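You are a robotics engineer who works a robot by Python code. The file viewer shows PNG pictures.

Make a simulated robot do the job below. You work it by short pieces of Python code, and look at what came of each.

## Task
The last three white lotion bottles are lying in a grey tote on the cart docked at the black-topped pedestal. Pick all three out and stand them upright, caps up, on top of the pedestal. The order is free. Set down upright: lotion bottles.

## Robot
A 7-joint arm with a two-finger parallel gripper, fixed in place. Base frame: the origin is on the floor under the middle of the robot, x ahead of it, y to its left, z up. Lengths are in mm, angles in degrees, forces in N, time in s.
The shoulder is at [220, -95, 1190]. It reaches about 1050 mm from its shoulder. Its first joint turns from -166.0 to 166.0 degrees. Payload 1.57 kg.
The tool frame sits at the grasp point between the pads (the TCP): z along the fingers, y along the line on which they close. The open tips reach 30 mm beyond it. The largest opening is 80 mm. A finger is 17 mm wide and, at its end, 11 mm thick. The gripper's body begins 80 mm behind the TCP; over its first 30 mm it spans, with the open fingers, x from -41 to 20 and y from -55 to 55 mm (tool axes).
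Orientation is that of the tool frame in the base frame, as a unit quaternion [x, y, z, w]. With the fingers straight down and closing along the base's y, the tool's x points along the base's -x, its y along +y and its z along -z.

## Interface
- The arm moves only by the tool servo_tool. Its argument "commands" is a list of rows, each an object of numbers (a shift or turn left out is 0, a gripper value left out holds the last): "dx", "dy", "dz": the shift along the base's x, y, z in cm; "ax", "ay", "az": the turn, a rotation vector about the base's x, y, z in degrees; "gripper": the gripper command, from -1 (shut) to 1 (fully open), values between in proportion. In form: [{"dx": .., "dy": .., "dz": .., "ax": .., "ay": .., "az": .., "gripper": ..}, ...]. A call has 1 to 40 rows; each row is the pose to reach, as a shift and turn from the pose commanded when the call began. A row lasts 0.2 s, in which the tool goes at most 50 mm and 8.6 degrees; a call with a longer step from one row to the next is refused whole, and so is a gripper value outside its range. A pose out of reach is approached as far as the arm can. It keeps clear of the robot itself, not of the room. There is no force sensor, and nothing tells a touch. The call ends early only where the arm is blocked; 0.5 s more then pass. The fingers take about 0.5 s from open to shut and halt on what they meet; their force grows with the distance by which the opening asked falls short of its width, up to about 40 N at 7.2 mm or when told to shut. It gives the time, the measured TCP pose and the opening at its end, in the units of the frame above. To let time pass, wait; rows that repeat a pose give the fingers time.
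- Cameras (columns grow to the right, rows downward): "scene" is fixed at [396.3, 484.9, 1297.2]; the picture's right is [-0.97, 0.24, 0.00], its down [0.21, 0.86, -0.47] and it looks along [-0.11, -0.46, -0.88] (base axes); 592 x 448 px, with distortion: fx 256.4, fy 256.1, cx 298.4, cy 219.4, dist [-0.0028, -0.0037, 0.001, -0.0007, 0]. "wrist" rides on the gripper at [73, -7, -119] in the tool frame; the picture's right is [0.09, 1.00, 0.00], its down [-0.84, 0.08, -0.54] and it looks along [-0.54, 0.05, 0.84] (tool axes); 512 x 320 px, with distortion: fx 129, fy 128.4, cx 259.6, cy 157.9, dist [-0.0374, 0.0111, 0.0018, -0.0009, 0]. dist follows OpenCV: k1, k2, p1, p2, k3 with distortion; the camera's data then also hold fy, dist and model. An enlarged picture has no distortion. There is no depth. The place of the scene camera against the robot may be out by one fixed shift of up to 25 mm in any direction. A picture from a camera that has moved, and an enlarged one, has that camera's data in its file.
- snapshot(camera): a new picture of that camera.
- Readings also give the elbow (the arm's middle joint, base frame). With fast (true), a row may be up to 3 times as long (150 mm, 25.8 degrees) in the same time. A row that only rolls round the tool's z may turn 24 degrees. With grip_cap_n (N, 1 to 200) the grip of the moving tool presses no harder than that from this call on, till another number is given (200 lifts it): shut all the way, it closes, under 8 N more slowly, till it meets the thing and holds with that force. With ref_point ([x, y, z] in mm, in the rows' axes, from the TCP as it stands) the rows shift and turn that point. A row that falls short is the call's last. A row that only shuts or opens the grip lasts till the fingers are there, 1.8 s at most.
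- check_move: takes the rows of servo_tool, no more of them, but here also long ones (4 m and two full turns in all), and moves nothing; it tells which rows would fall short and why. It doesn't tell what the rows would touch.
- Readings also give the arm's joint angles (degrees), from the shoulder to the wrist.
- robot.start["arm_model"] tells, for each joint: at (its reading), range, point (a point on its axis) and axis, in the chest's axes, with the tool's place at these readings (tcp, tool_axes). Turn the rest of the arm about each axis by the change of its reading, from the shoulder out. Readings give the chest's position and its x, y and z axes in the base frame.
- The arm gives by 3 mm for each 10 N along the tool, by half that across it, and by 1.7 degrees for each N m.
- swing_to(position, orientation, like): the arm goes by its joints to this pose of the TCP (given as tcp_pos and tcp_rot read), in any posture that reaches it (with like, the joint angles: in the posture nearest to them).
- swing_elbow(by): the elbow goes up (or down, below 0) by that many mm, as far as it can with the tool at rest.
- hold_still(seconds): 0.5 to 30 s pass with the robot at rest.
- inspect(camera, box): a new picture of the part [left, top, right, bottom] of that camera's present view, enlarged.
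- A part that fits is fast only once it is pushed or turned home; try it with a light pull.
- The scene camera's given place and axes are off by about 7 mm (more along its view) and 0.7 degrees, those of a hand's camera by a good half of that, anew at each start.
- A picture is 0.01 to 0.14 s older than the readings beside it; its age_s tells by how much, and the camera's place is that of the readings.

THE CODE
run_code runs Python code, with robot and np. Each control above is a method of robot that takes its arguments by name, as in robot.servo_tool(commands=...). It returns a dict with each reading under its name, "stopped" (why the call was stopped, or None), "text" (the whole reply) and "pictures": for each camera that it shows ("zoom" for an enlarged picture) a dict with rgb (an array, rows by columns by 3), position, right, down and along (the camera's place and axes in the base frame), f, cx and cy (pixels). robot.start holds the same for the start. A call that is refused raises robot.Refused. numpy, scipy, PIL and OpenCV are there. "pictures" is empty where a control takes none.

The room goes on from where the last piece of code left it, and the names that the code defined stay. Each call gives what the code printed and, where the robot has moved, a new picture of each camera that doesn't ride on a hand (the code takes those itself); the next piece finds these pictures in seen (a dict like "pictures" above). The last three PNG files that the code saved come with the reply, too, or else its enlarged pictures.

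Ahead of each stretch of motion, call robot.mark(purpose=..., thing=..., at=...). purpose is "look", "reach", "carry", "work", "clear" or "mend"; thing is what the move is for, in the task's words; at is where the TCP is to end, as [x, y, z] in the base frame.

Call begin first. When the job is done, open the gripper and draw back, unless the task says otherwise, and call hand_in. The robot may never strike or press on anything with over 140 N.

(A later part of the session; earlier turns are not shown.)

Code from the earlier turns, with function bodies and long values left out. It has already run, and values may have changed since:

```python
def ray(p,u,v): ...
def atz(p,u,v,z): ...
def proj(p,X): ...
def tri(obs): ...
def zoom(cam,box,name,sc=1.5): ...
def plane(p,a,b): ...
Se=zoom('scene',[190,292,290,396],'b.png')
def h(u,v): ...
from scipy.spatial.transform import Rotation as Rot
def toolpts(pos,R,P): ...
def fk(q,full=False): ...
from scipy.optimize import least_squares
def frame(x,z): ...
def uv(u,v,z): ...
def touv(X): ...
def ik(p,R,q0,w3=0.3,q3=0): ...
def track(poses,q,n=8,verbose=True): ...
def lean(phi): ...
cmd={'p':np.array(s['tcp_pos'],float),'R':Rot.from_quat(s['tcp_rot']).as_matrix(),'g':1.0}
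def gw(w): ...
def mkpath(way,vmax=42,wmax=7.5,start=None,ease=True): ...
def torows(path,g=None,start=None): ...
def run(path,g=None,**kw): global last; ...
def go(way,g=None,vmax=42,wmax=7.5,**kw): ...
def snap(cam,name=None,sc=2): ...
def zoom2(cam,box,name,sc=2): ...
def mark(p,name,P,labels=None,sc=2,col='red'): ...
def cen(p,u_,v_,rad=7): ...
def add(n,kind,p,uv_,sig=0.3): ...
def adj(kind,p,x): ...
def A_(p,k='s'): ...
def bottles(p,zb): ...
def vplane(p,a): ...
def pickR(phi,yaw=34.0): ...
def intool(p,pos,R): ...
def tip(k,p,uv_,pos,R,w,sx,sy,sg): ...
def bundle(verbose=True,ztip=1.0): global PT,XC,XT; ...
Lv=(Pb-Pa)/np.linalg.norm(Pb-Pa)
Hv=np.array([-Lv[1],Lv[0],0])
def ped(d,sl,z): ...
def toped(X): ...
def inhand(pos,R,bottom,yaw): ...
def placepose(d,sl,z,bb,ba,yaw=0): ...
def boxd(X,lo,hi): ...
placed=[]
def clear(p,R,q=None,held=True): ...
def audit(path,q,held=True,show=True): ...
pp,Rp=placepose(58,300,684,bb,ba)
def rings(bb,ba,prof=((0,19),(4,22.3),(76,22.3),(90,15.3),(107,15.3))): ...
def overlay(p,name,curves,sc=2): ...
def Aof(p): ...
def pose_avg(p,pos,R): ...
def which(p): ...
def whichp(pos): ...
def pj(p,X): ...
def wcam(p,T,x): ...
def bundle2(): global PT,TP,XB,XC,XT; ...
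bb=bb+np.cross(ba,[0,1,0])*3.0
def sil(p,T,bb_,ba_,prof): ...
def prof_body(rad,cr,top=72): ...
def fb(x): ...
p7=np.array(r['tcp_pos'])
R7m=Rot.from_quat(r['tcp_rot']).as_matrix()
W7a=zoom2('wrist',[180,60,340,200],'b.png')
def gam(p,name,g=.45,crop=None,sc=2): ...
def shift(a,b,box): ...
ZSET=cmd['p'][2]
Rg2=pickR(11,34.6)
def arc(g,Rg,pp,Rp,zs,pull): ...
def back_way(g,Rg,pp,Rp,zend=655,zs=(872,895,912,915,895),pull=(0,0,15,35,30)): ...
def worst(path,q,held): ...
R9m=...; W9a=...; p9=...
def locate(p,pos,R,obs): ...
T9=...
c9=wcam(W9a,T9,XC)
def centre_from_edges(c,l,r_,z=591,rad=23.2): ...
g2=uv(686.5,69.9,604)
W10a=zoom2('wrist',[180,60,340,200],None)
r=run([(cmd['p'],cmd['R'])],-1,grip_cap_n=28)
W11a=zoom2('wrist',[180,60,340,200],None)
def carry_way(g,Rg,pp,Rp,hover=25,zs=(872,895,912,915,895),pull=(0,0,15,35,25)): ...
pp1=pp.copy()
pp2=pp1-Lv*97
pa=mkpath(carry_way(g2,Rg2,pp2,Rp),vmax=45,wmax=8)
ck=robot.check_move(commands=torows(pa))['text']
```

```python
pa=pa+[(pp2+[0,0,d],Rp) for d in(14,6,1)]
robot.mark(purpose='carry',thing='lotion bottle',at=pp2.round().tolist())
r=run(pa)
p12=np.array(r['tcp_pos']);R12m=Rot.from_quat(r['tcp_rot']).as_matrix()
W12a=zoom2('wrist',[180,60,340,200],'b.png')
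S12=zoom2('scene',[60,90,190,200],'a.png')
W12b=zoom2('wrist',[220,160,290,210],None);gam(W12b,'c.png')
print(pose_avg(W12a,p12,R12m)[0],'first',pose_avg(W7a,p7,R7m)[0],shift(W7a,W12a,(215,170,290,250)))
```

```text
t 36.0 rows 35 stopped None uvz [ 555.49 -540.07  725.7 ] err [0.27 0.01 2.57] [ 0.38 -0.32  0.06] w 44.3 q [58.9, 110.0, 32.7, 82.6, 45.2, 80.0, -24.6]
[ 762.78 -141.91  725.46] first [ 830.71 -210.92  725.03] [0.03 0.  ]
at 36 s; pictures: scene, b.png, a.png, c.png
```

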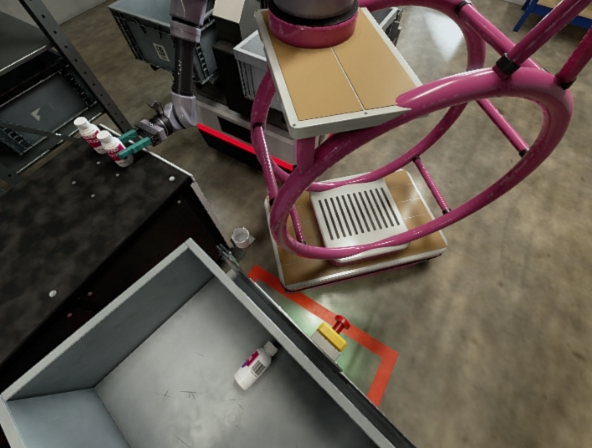

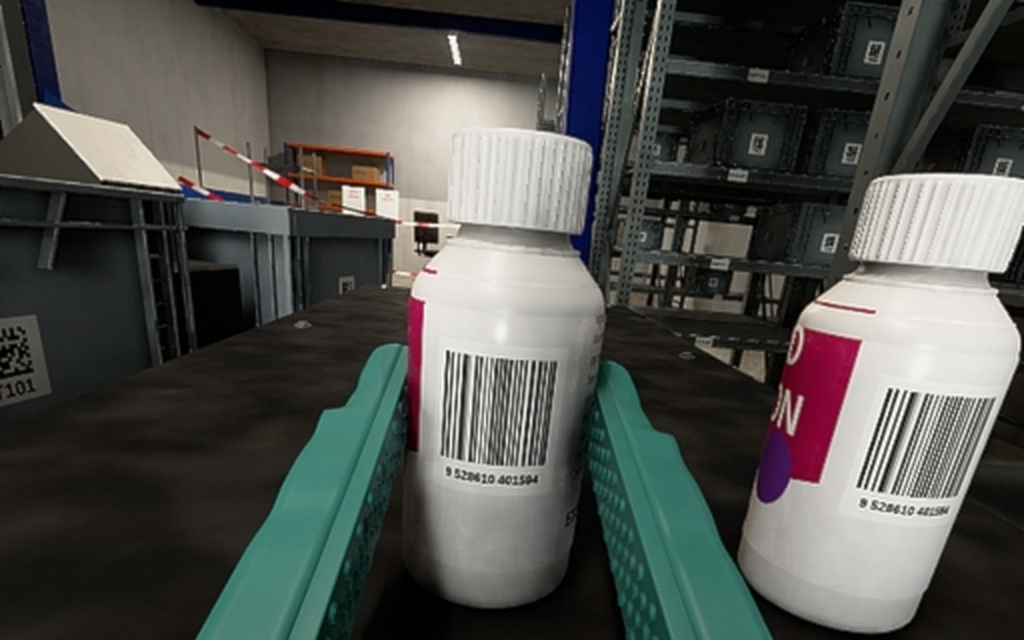

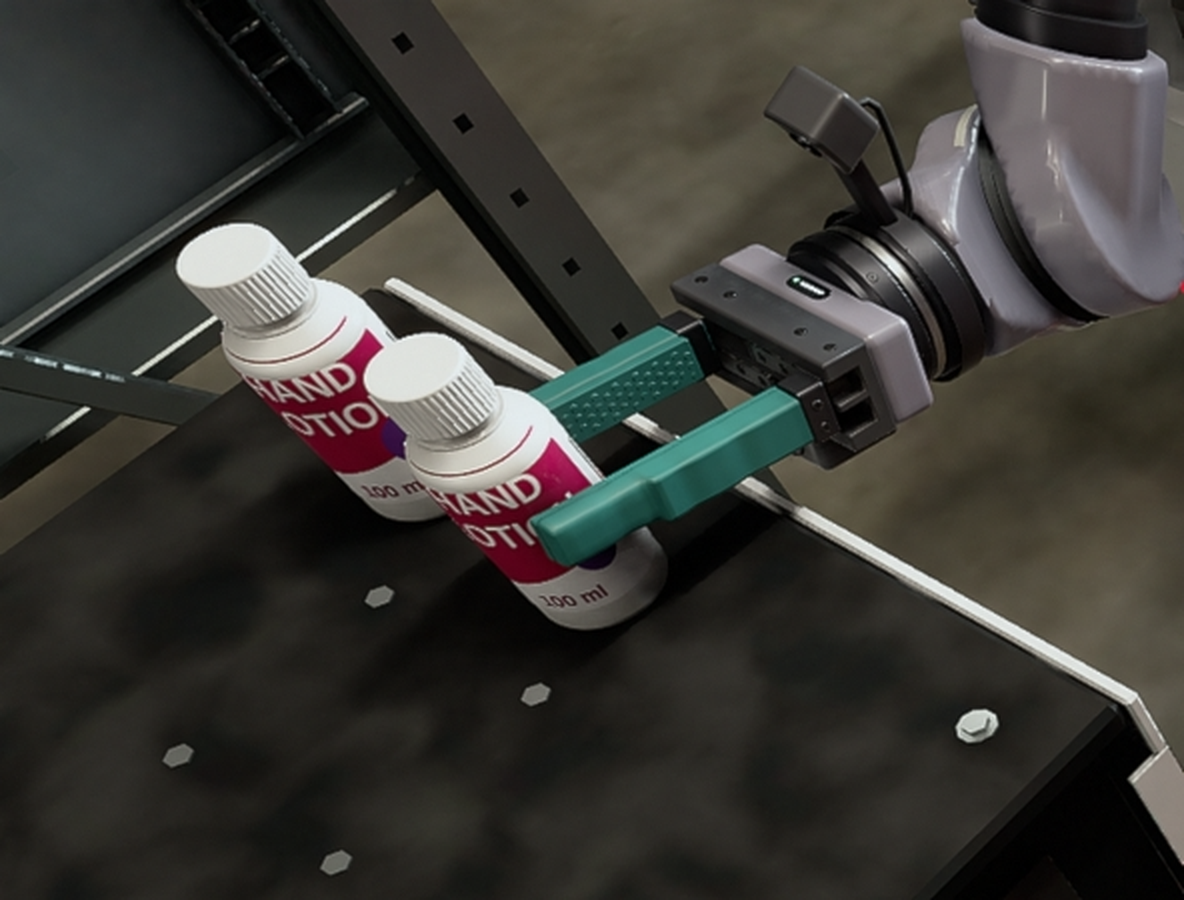

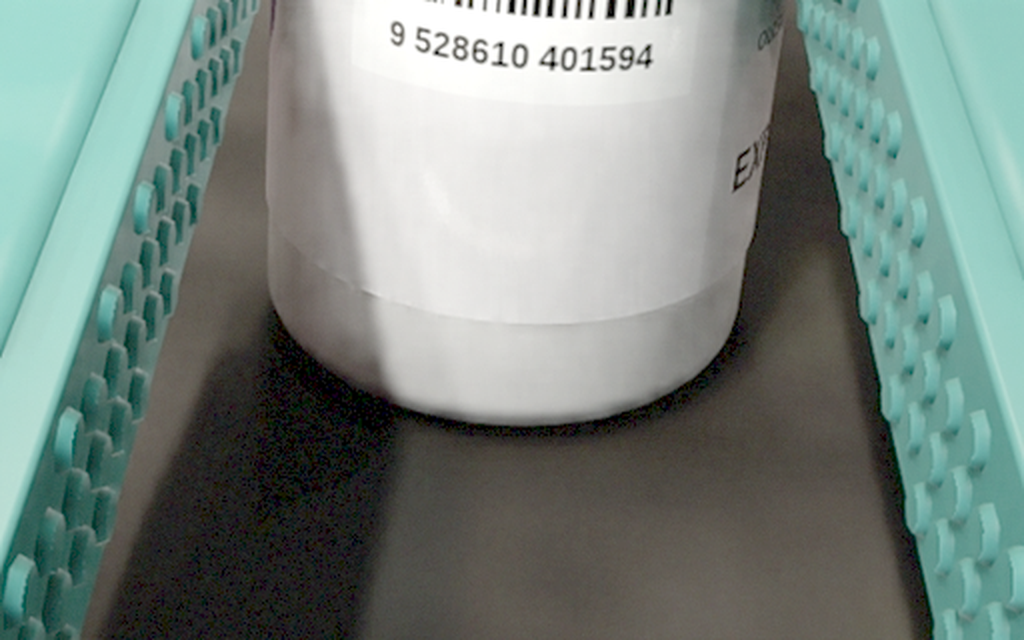

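```python
robot.mark(purpose='clear',thing='lotion bottle',at=(cmd['p']+[0,0,115]-Hv*26).round().tolist())
r=run([(cmd['p'],Rp)],gw(66))
W13a=zoom2('wrist',[180,60,340,200],'a.png')
sh=shift(W12a,W13a,(215,170,290,250));print('bottle moved in wrist view',sh)
placed.append(cmd['p']+Rp@bb)
Se2=zoom2('scene',[190,292,290,396],None);print('bottle 3 shift',shift(Se,Se2,(265,205,465,430)))
g3=uv(686.8,133.3,604);Rg3=pickR(11,33.9)
way=back_way(g3,Rg3,cmd['p'],Rp,zend=650,zs=(868,892,912,918,898),pull=(0,0,15,35,30))+[(g3,Rg3)]
pa=mkpath(way,vmax=45,wmax=8)
pa=pa[:-1]+[((pa[-2][0]*.3+g3*.7),Rg3),(g3,Rg3)]
Wd=worst(pa,r['joint angles'],False)
ck=robot.check_move(commands=torows(pa))['text'];print(len(pa),ck)
if abs(sh).max()<4 and ck=='every row is in reach' and all(v[0]>=38 for k,v in Wd.items() if 'placed' in k and not k.startswith('fing')):
    robot.mark(purpose='reach',thing='lotion bottle',at=g3.round().tolist())
    r=run(pa,gw(66))
    W14a=zoom2('wrist',[180,60,340,200],None);gam(W14a,'b.png',g=.6)
    S14=zoom2('scene',[170,280,310,420],'c.png')
```

```text
t 37.3 rows 1 stopped None uvz [ 554.58 -540.18  722.2 ] err [-0.43 -0.59 -0.93] [-0.09 -0.08  0.22] w 65.8 q [58.8, 110.0, 32.6, 82.7, 45.5, 79.6, -24.7]
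bottle moved in wrist view [ 1.01 -2.37]
bottle 3 shift [0.04 0.01]
{'cam-wallN': (3, 31), 'fing-placed1': (18, 1), 'body-ped': (26, 0), 'fing-placed0': (32, 0), 'fing-ped': (35, 0), 'wrist-wallN': (40, 33), 'body-placed1': (49, 6), 'wrist-placed1': (49, 9), 'flange-wallN': (60, 31)}
34 every row is in reach
t 45.1 rows 34 stopped None uvz [685.22 132.23 604.2 ] err [-0.73 -1.77  0.2 ] [-0.1   0.23 -0.27] w 65.8 q [-55.5, 95.3, 16.3, 50.5, -30.8, 53.6, 20.6]
at 45 s; pictures: scene, a.png, b.png, c.png
```

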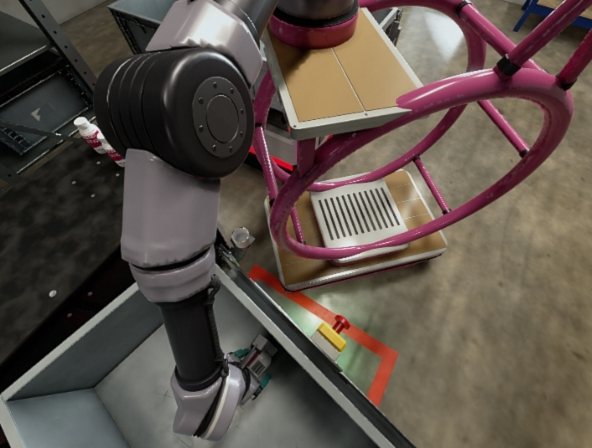

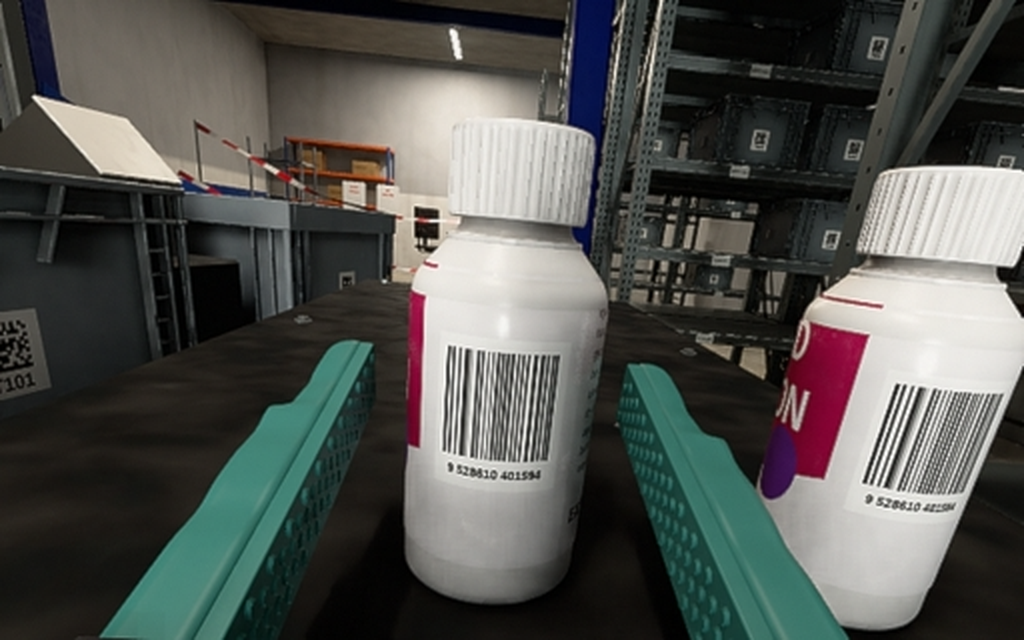

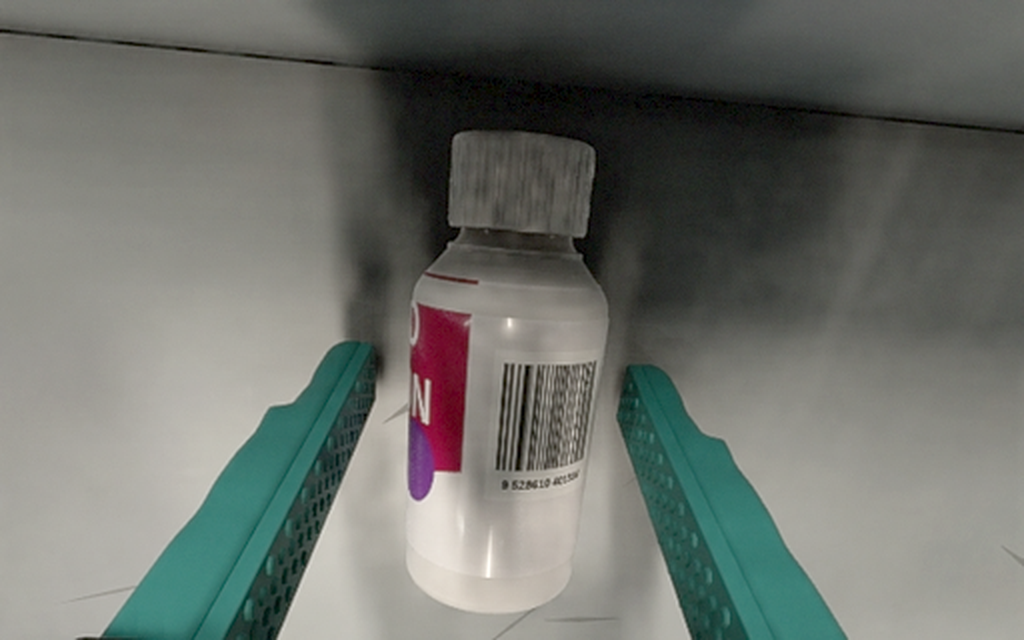

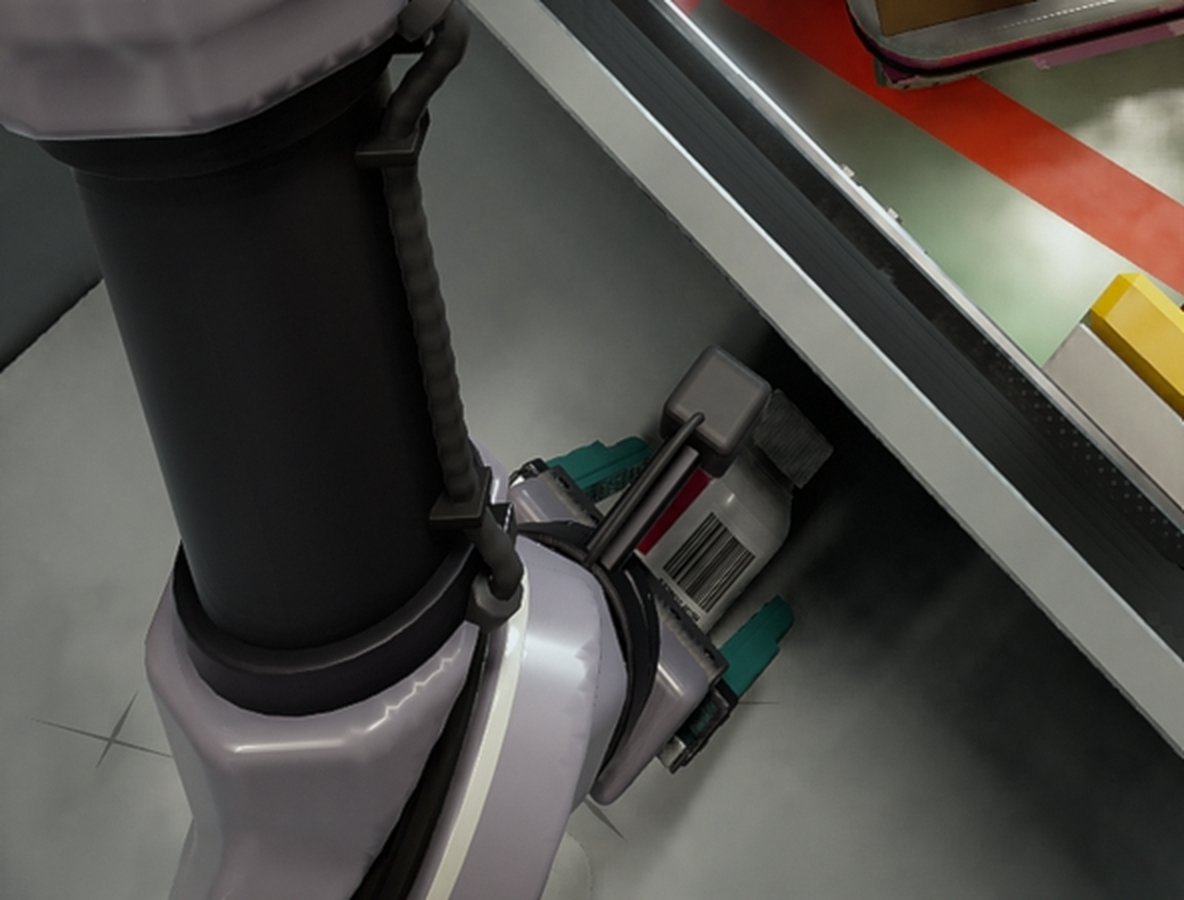

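```python
r=run([(cmd['p'],cmd['R'])],-1,grip_cap_n=28)
W15a=zoom2('wrist',[180,60,340,200],None)
pp3=pp1-Lv*194+[0,0,3]
pa=mkpath(carry_way(g3,Rg3,pp3,Rp,zs=(868,892,912,918,898)),vmax=45,wmax=8)
Wd=worst(pa,r['joint angles'],True)
pa=pa+[(pp3+[0,0,d],Rp) for d in(13,5,0)]
ck=robot.check_move(commands=torows(pa))['text'];print(len(pa),ck)
ok=42<r['gripper_width']<47 and ck=='every row is in reach' and all(v[0]>=30 for k,v in Wd.items() if 'placed' in k or 'stand' in k or 'plate' in k)
if ok:
    robot.mark(purpose='carry',thing='lotion bottle',at=pp3.round().tolist())
    r=run(pa)
    p16=np.array(r['tcp_pos']);R16m=Rot.from_quat(r['tcp_rot']).as_matrix()
    W16a=zoom2('wrist',[180,60,340,200],'b.png')
    S16=zoom2('scene',[60,90,220,220],'a.png')
    W16b=zoom2('wrist',[220,160,290,210],None);gam(W16b,'c.png')
    print(pose_avg(W16a,p16,R16m)[0],shift(W15a,W16a,(215,170,290,250)))
else: gam(W15a,'b.png',g=.6)
```

```text
t 47.3 rows 1 stopped None uvz [684.94 132.54 604.6 ] err [-1.13 -1.67  0.6 ] [ 0.03  0.16 -0.39] w 44.0 q [-55.6, 95.1, 16.2, 50.9, -30.8, 53.1, 20.9]
{'cam-wallN': (5, 0), 'bot-wallN': (17, 0), 'bot-ped': (19, 32), 'body-ped': (23, 32), 'fing-placed1': (33, 31), 'fing-ped': (37, 32), 'wrist-wallN': (51, 0), 'bot-placed1': (51, 31), 'wrist-stand': (54, 30)}
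36 every row is in reach
t 55.4 rows 36 stopped None uvz [ 536.35 -444.96  725.6 ] err [0.45 0.21 0.47] [0.37 0.11 0.12] w 44.0 q [63.2, 112.8, 31.3, 95.4, 48.3, 73.5, -35.4]
[693.41 -73.27 726.64] [-0.27 -1.21]
at 55 s; pictures: scene, b.png, a.png, c.png
```

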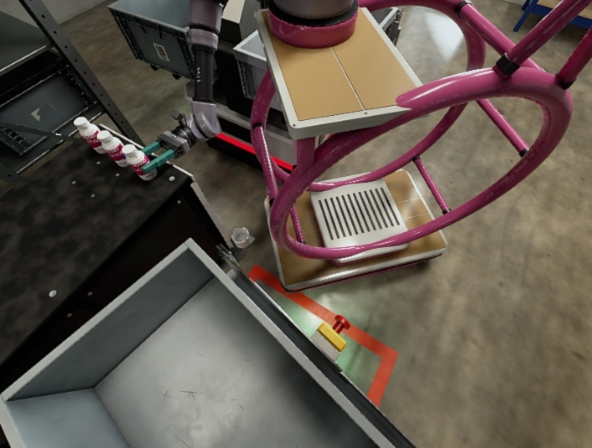

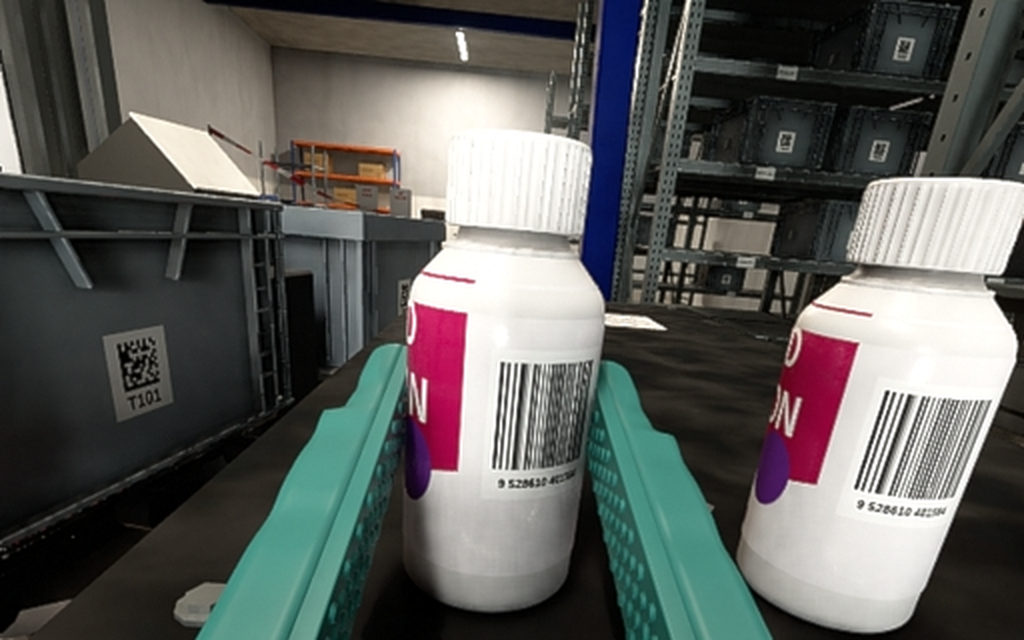

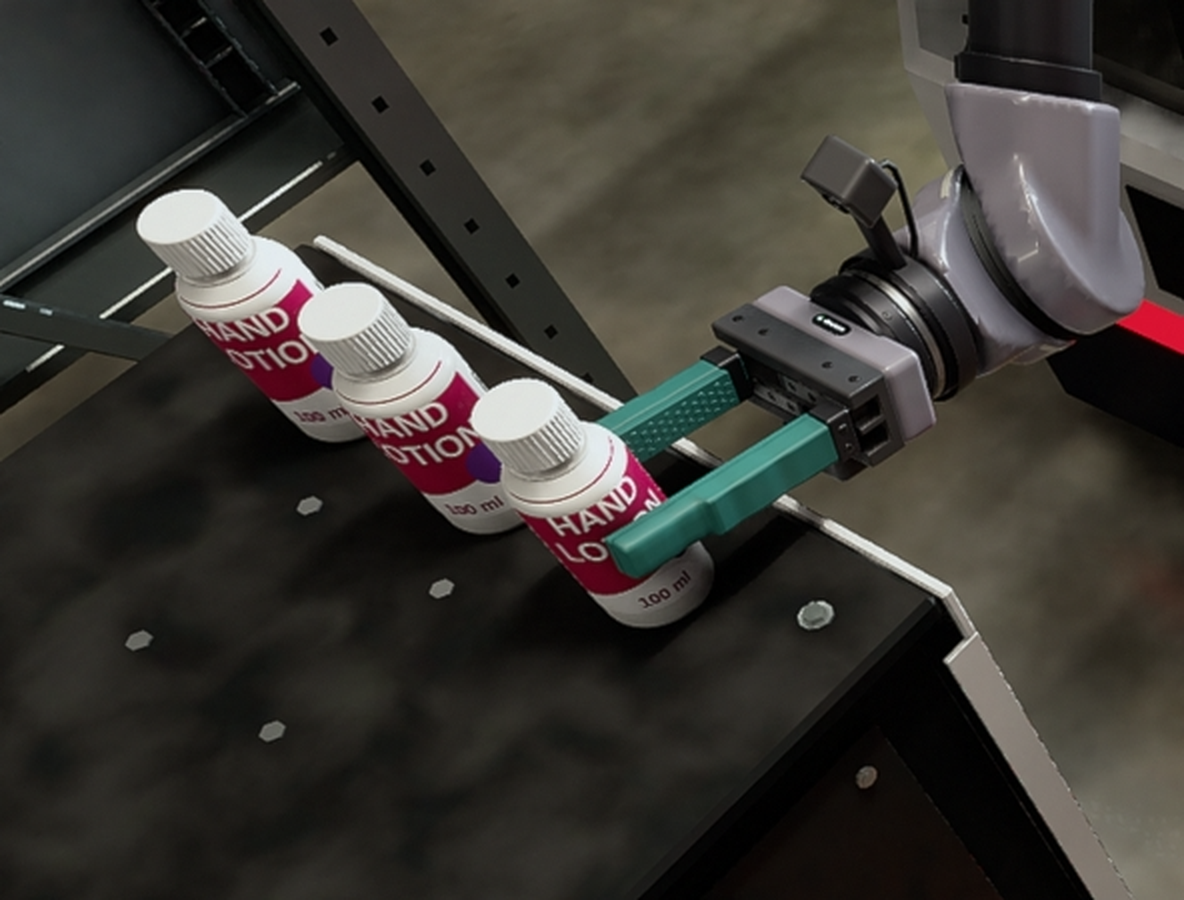

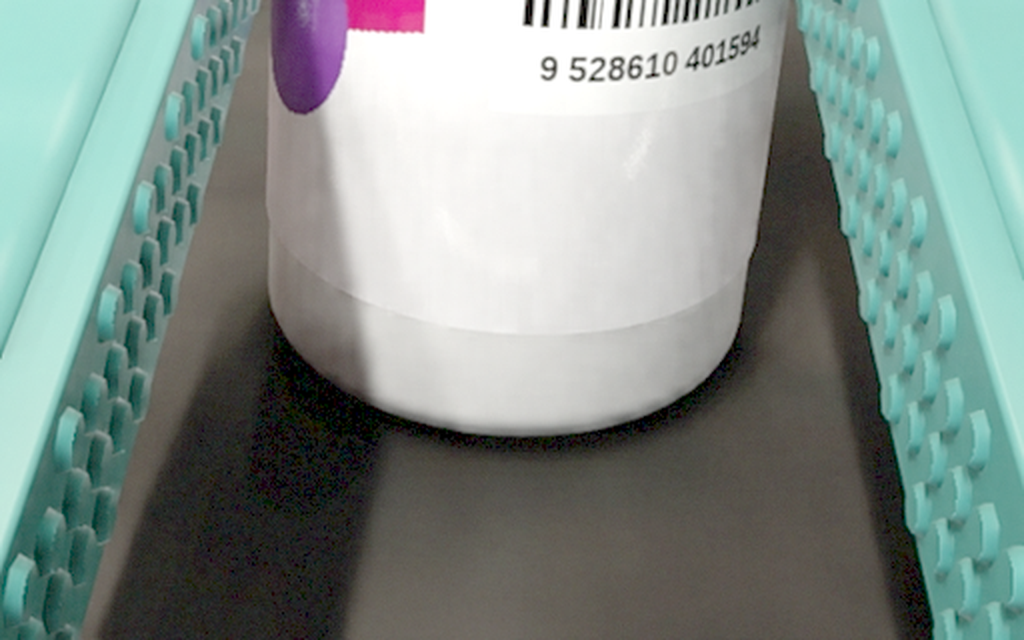

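```python
c0=cmd['p'].copy();end=c0+[0,0,150]-Hv*40
robot.mark(purpose='clear',thing='lotion bottle',at=end.round().tolist())
r=run([(c0,Rp)],1.0)
W17a=zoom2('wrist',[180,60,340,200],None);print('moved',shift(W16a,W17a,(215,170,290,250)))
placed.append(c0+Rp@bb)
pa=mkpath([(c0+[0,0,50]-Hv*12,Rp),(end,Rp)],vmax=40)
worst(pa,r['joint angles'],False)
ck=robot.check_move(commands=torows(pa))['text'];print(ck)
if ck=='every row is in reach': r=run(pa,1.0)
S18=zoom2('scene',[55,85,215,215],'a.png')
W18=snap('wrist','b.png')
S19=snap('scene','c.png')
```

```text
t 56.2 rows 1 stopped None uvz [ 536.62 -444.55  725.5 ] err [0.45 0.71 0.37] [ 0.45  0.16 -0.01] w 80.1 q [63.2, 112.9, 31.3, 95.4, 48.4, 73.5, -35.4]
moved [-1.22  1.53]
{'fing-placed2': (19, 1), 'body-ped': (26, 0), 'fing-ped': (31, 0), 'fing-placed1': (32, 0), 'wrist-stand': (35, 4), 'fore-stand': (50, 1), 'flange-ped': (63, 0), 'body-placed2': (67, 0), 'body-placed1': (79, 0)}
every row is in reach
t 57.8 rows 6 stopped None uvz [ 495.21 -453.11  876.1 ] err [-1.08 -0.99  0.97] [ 0.12  0.1  -0.01] w 80.1 q [71.0, 95.7, 33.4, 119.3, 56.5, 68.0, -38.7]
at 58 s; pictures: scene, a.png, b.png, c.png
```

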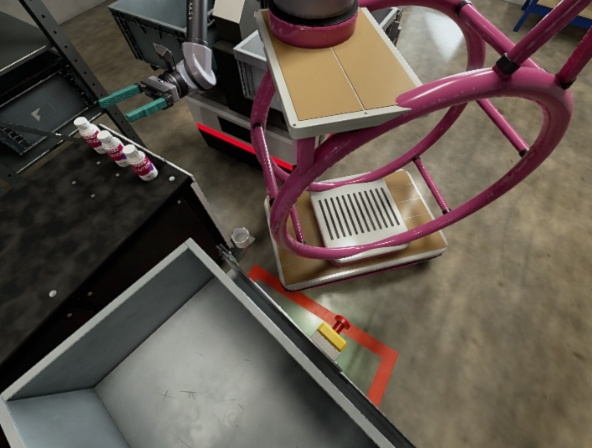

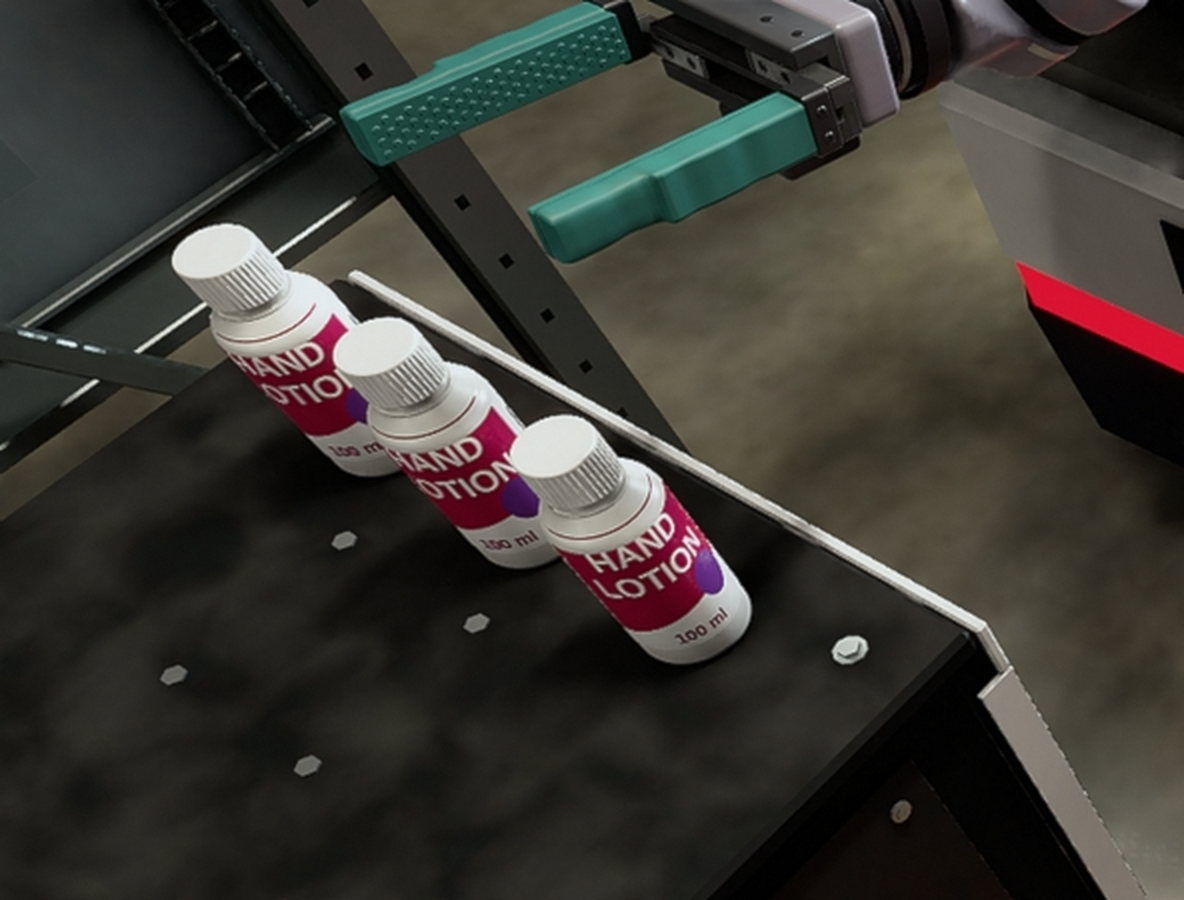

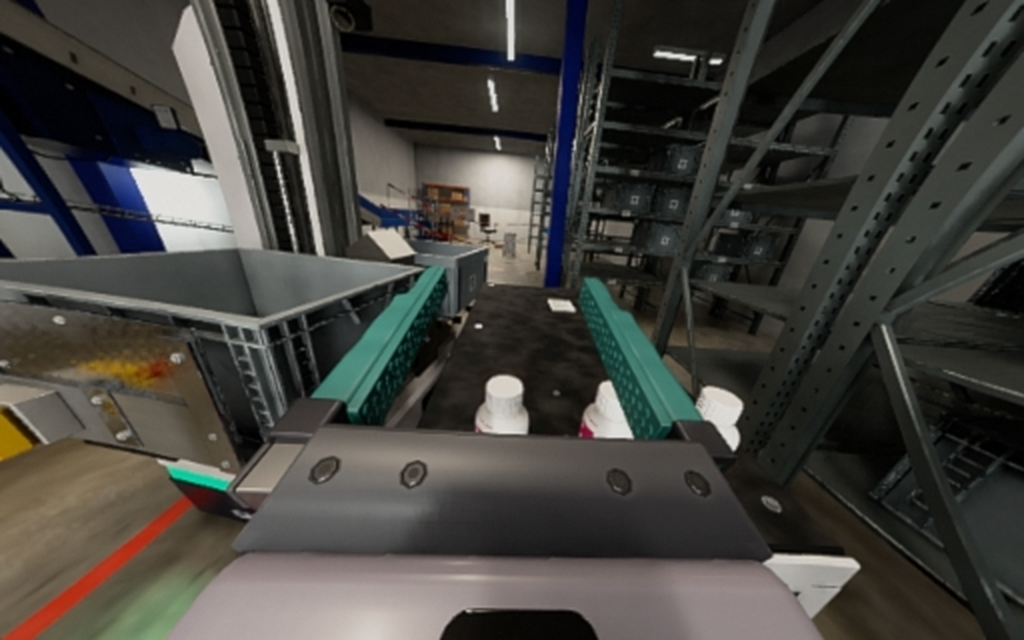

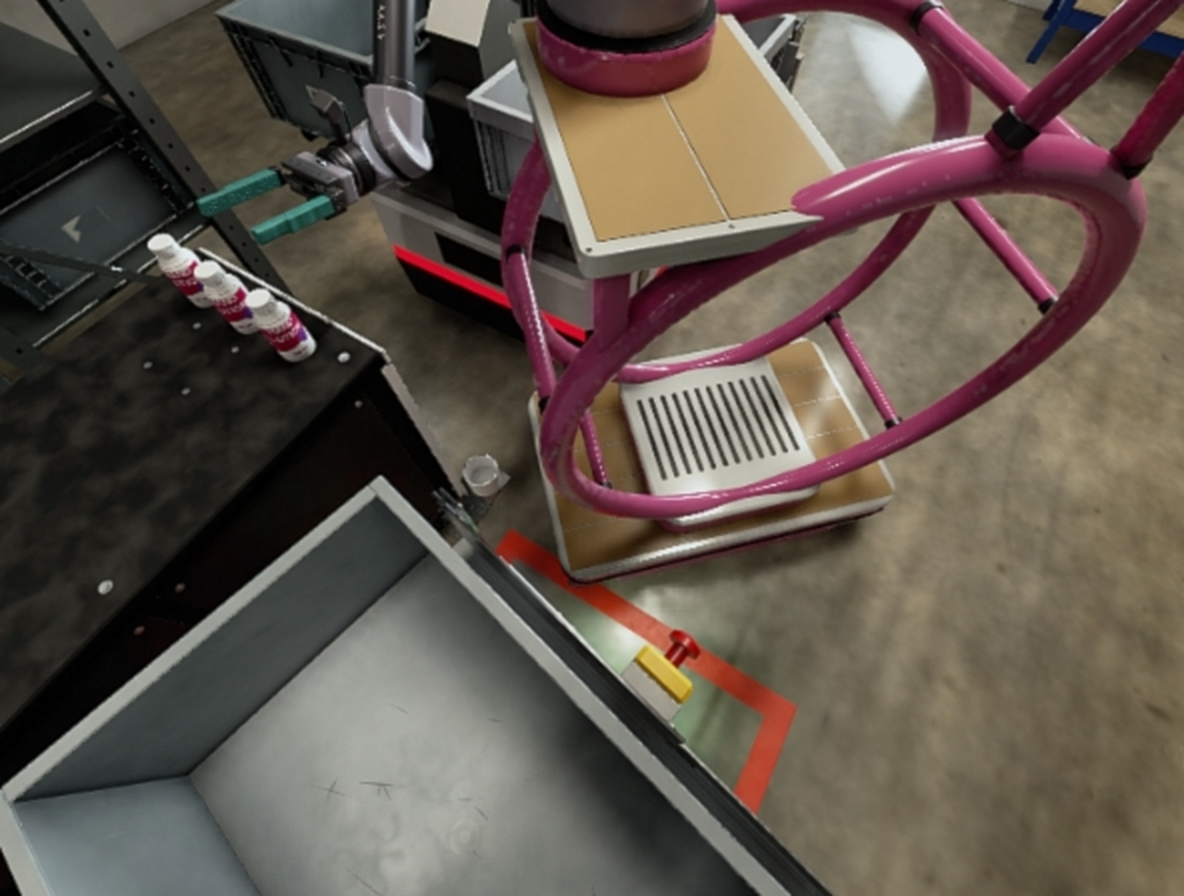

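Request:
hand_in()

```text
Handed in.
```

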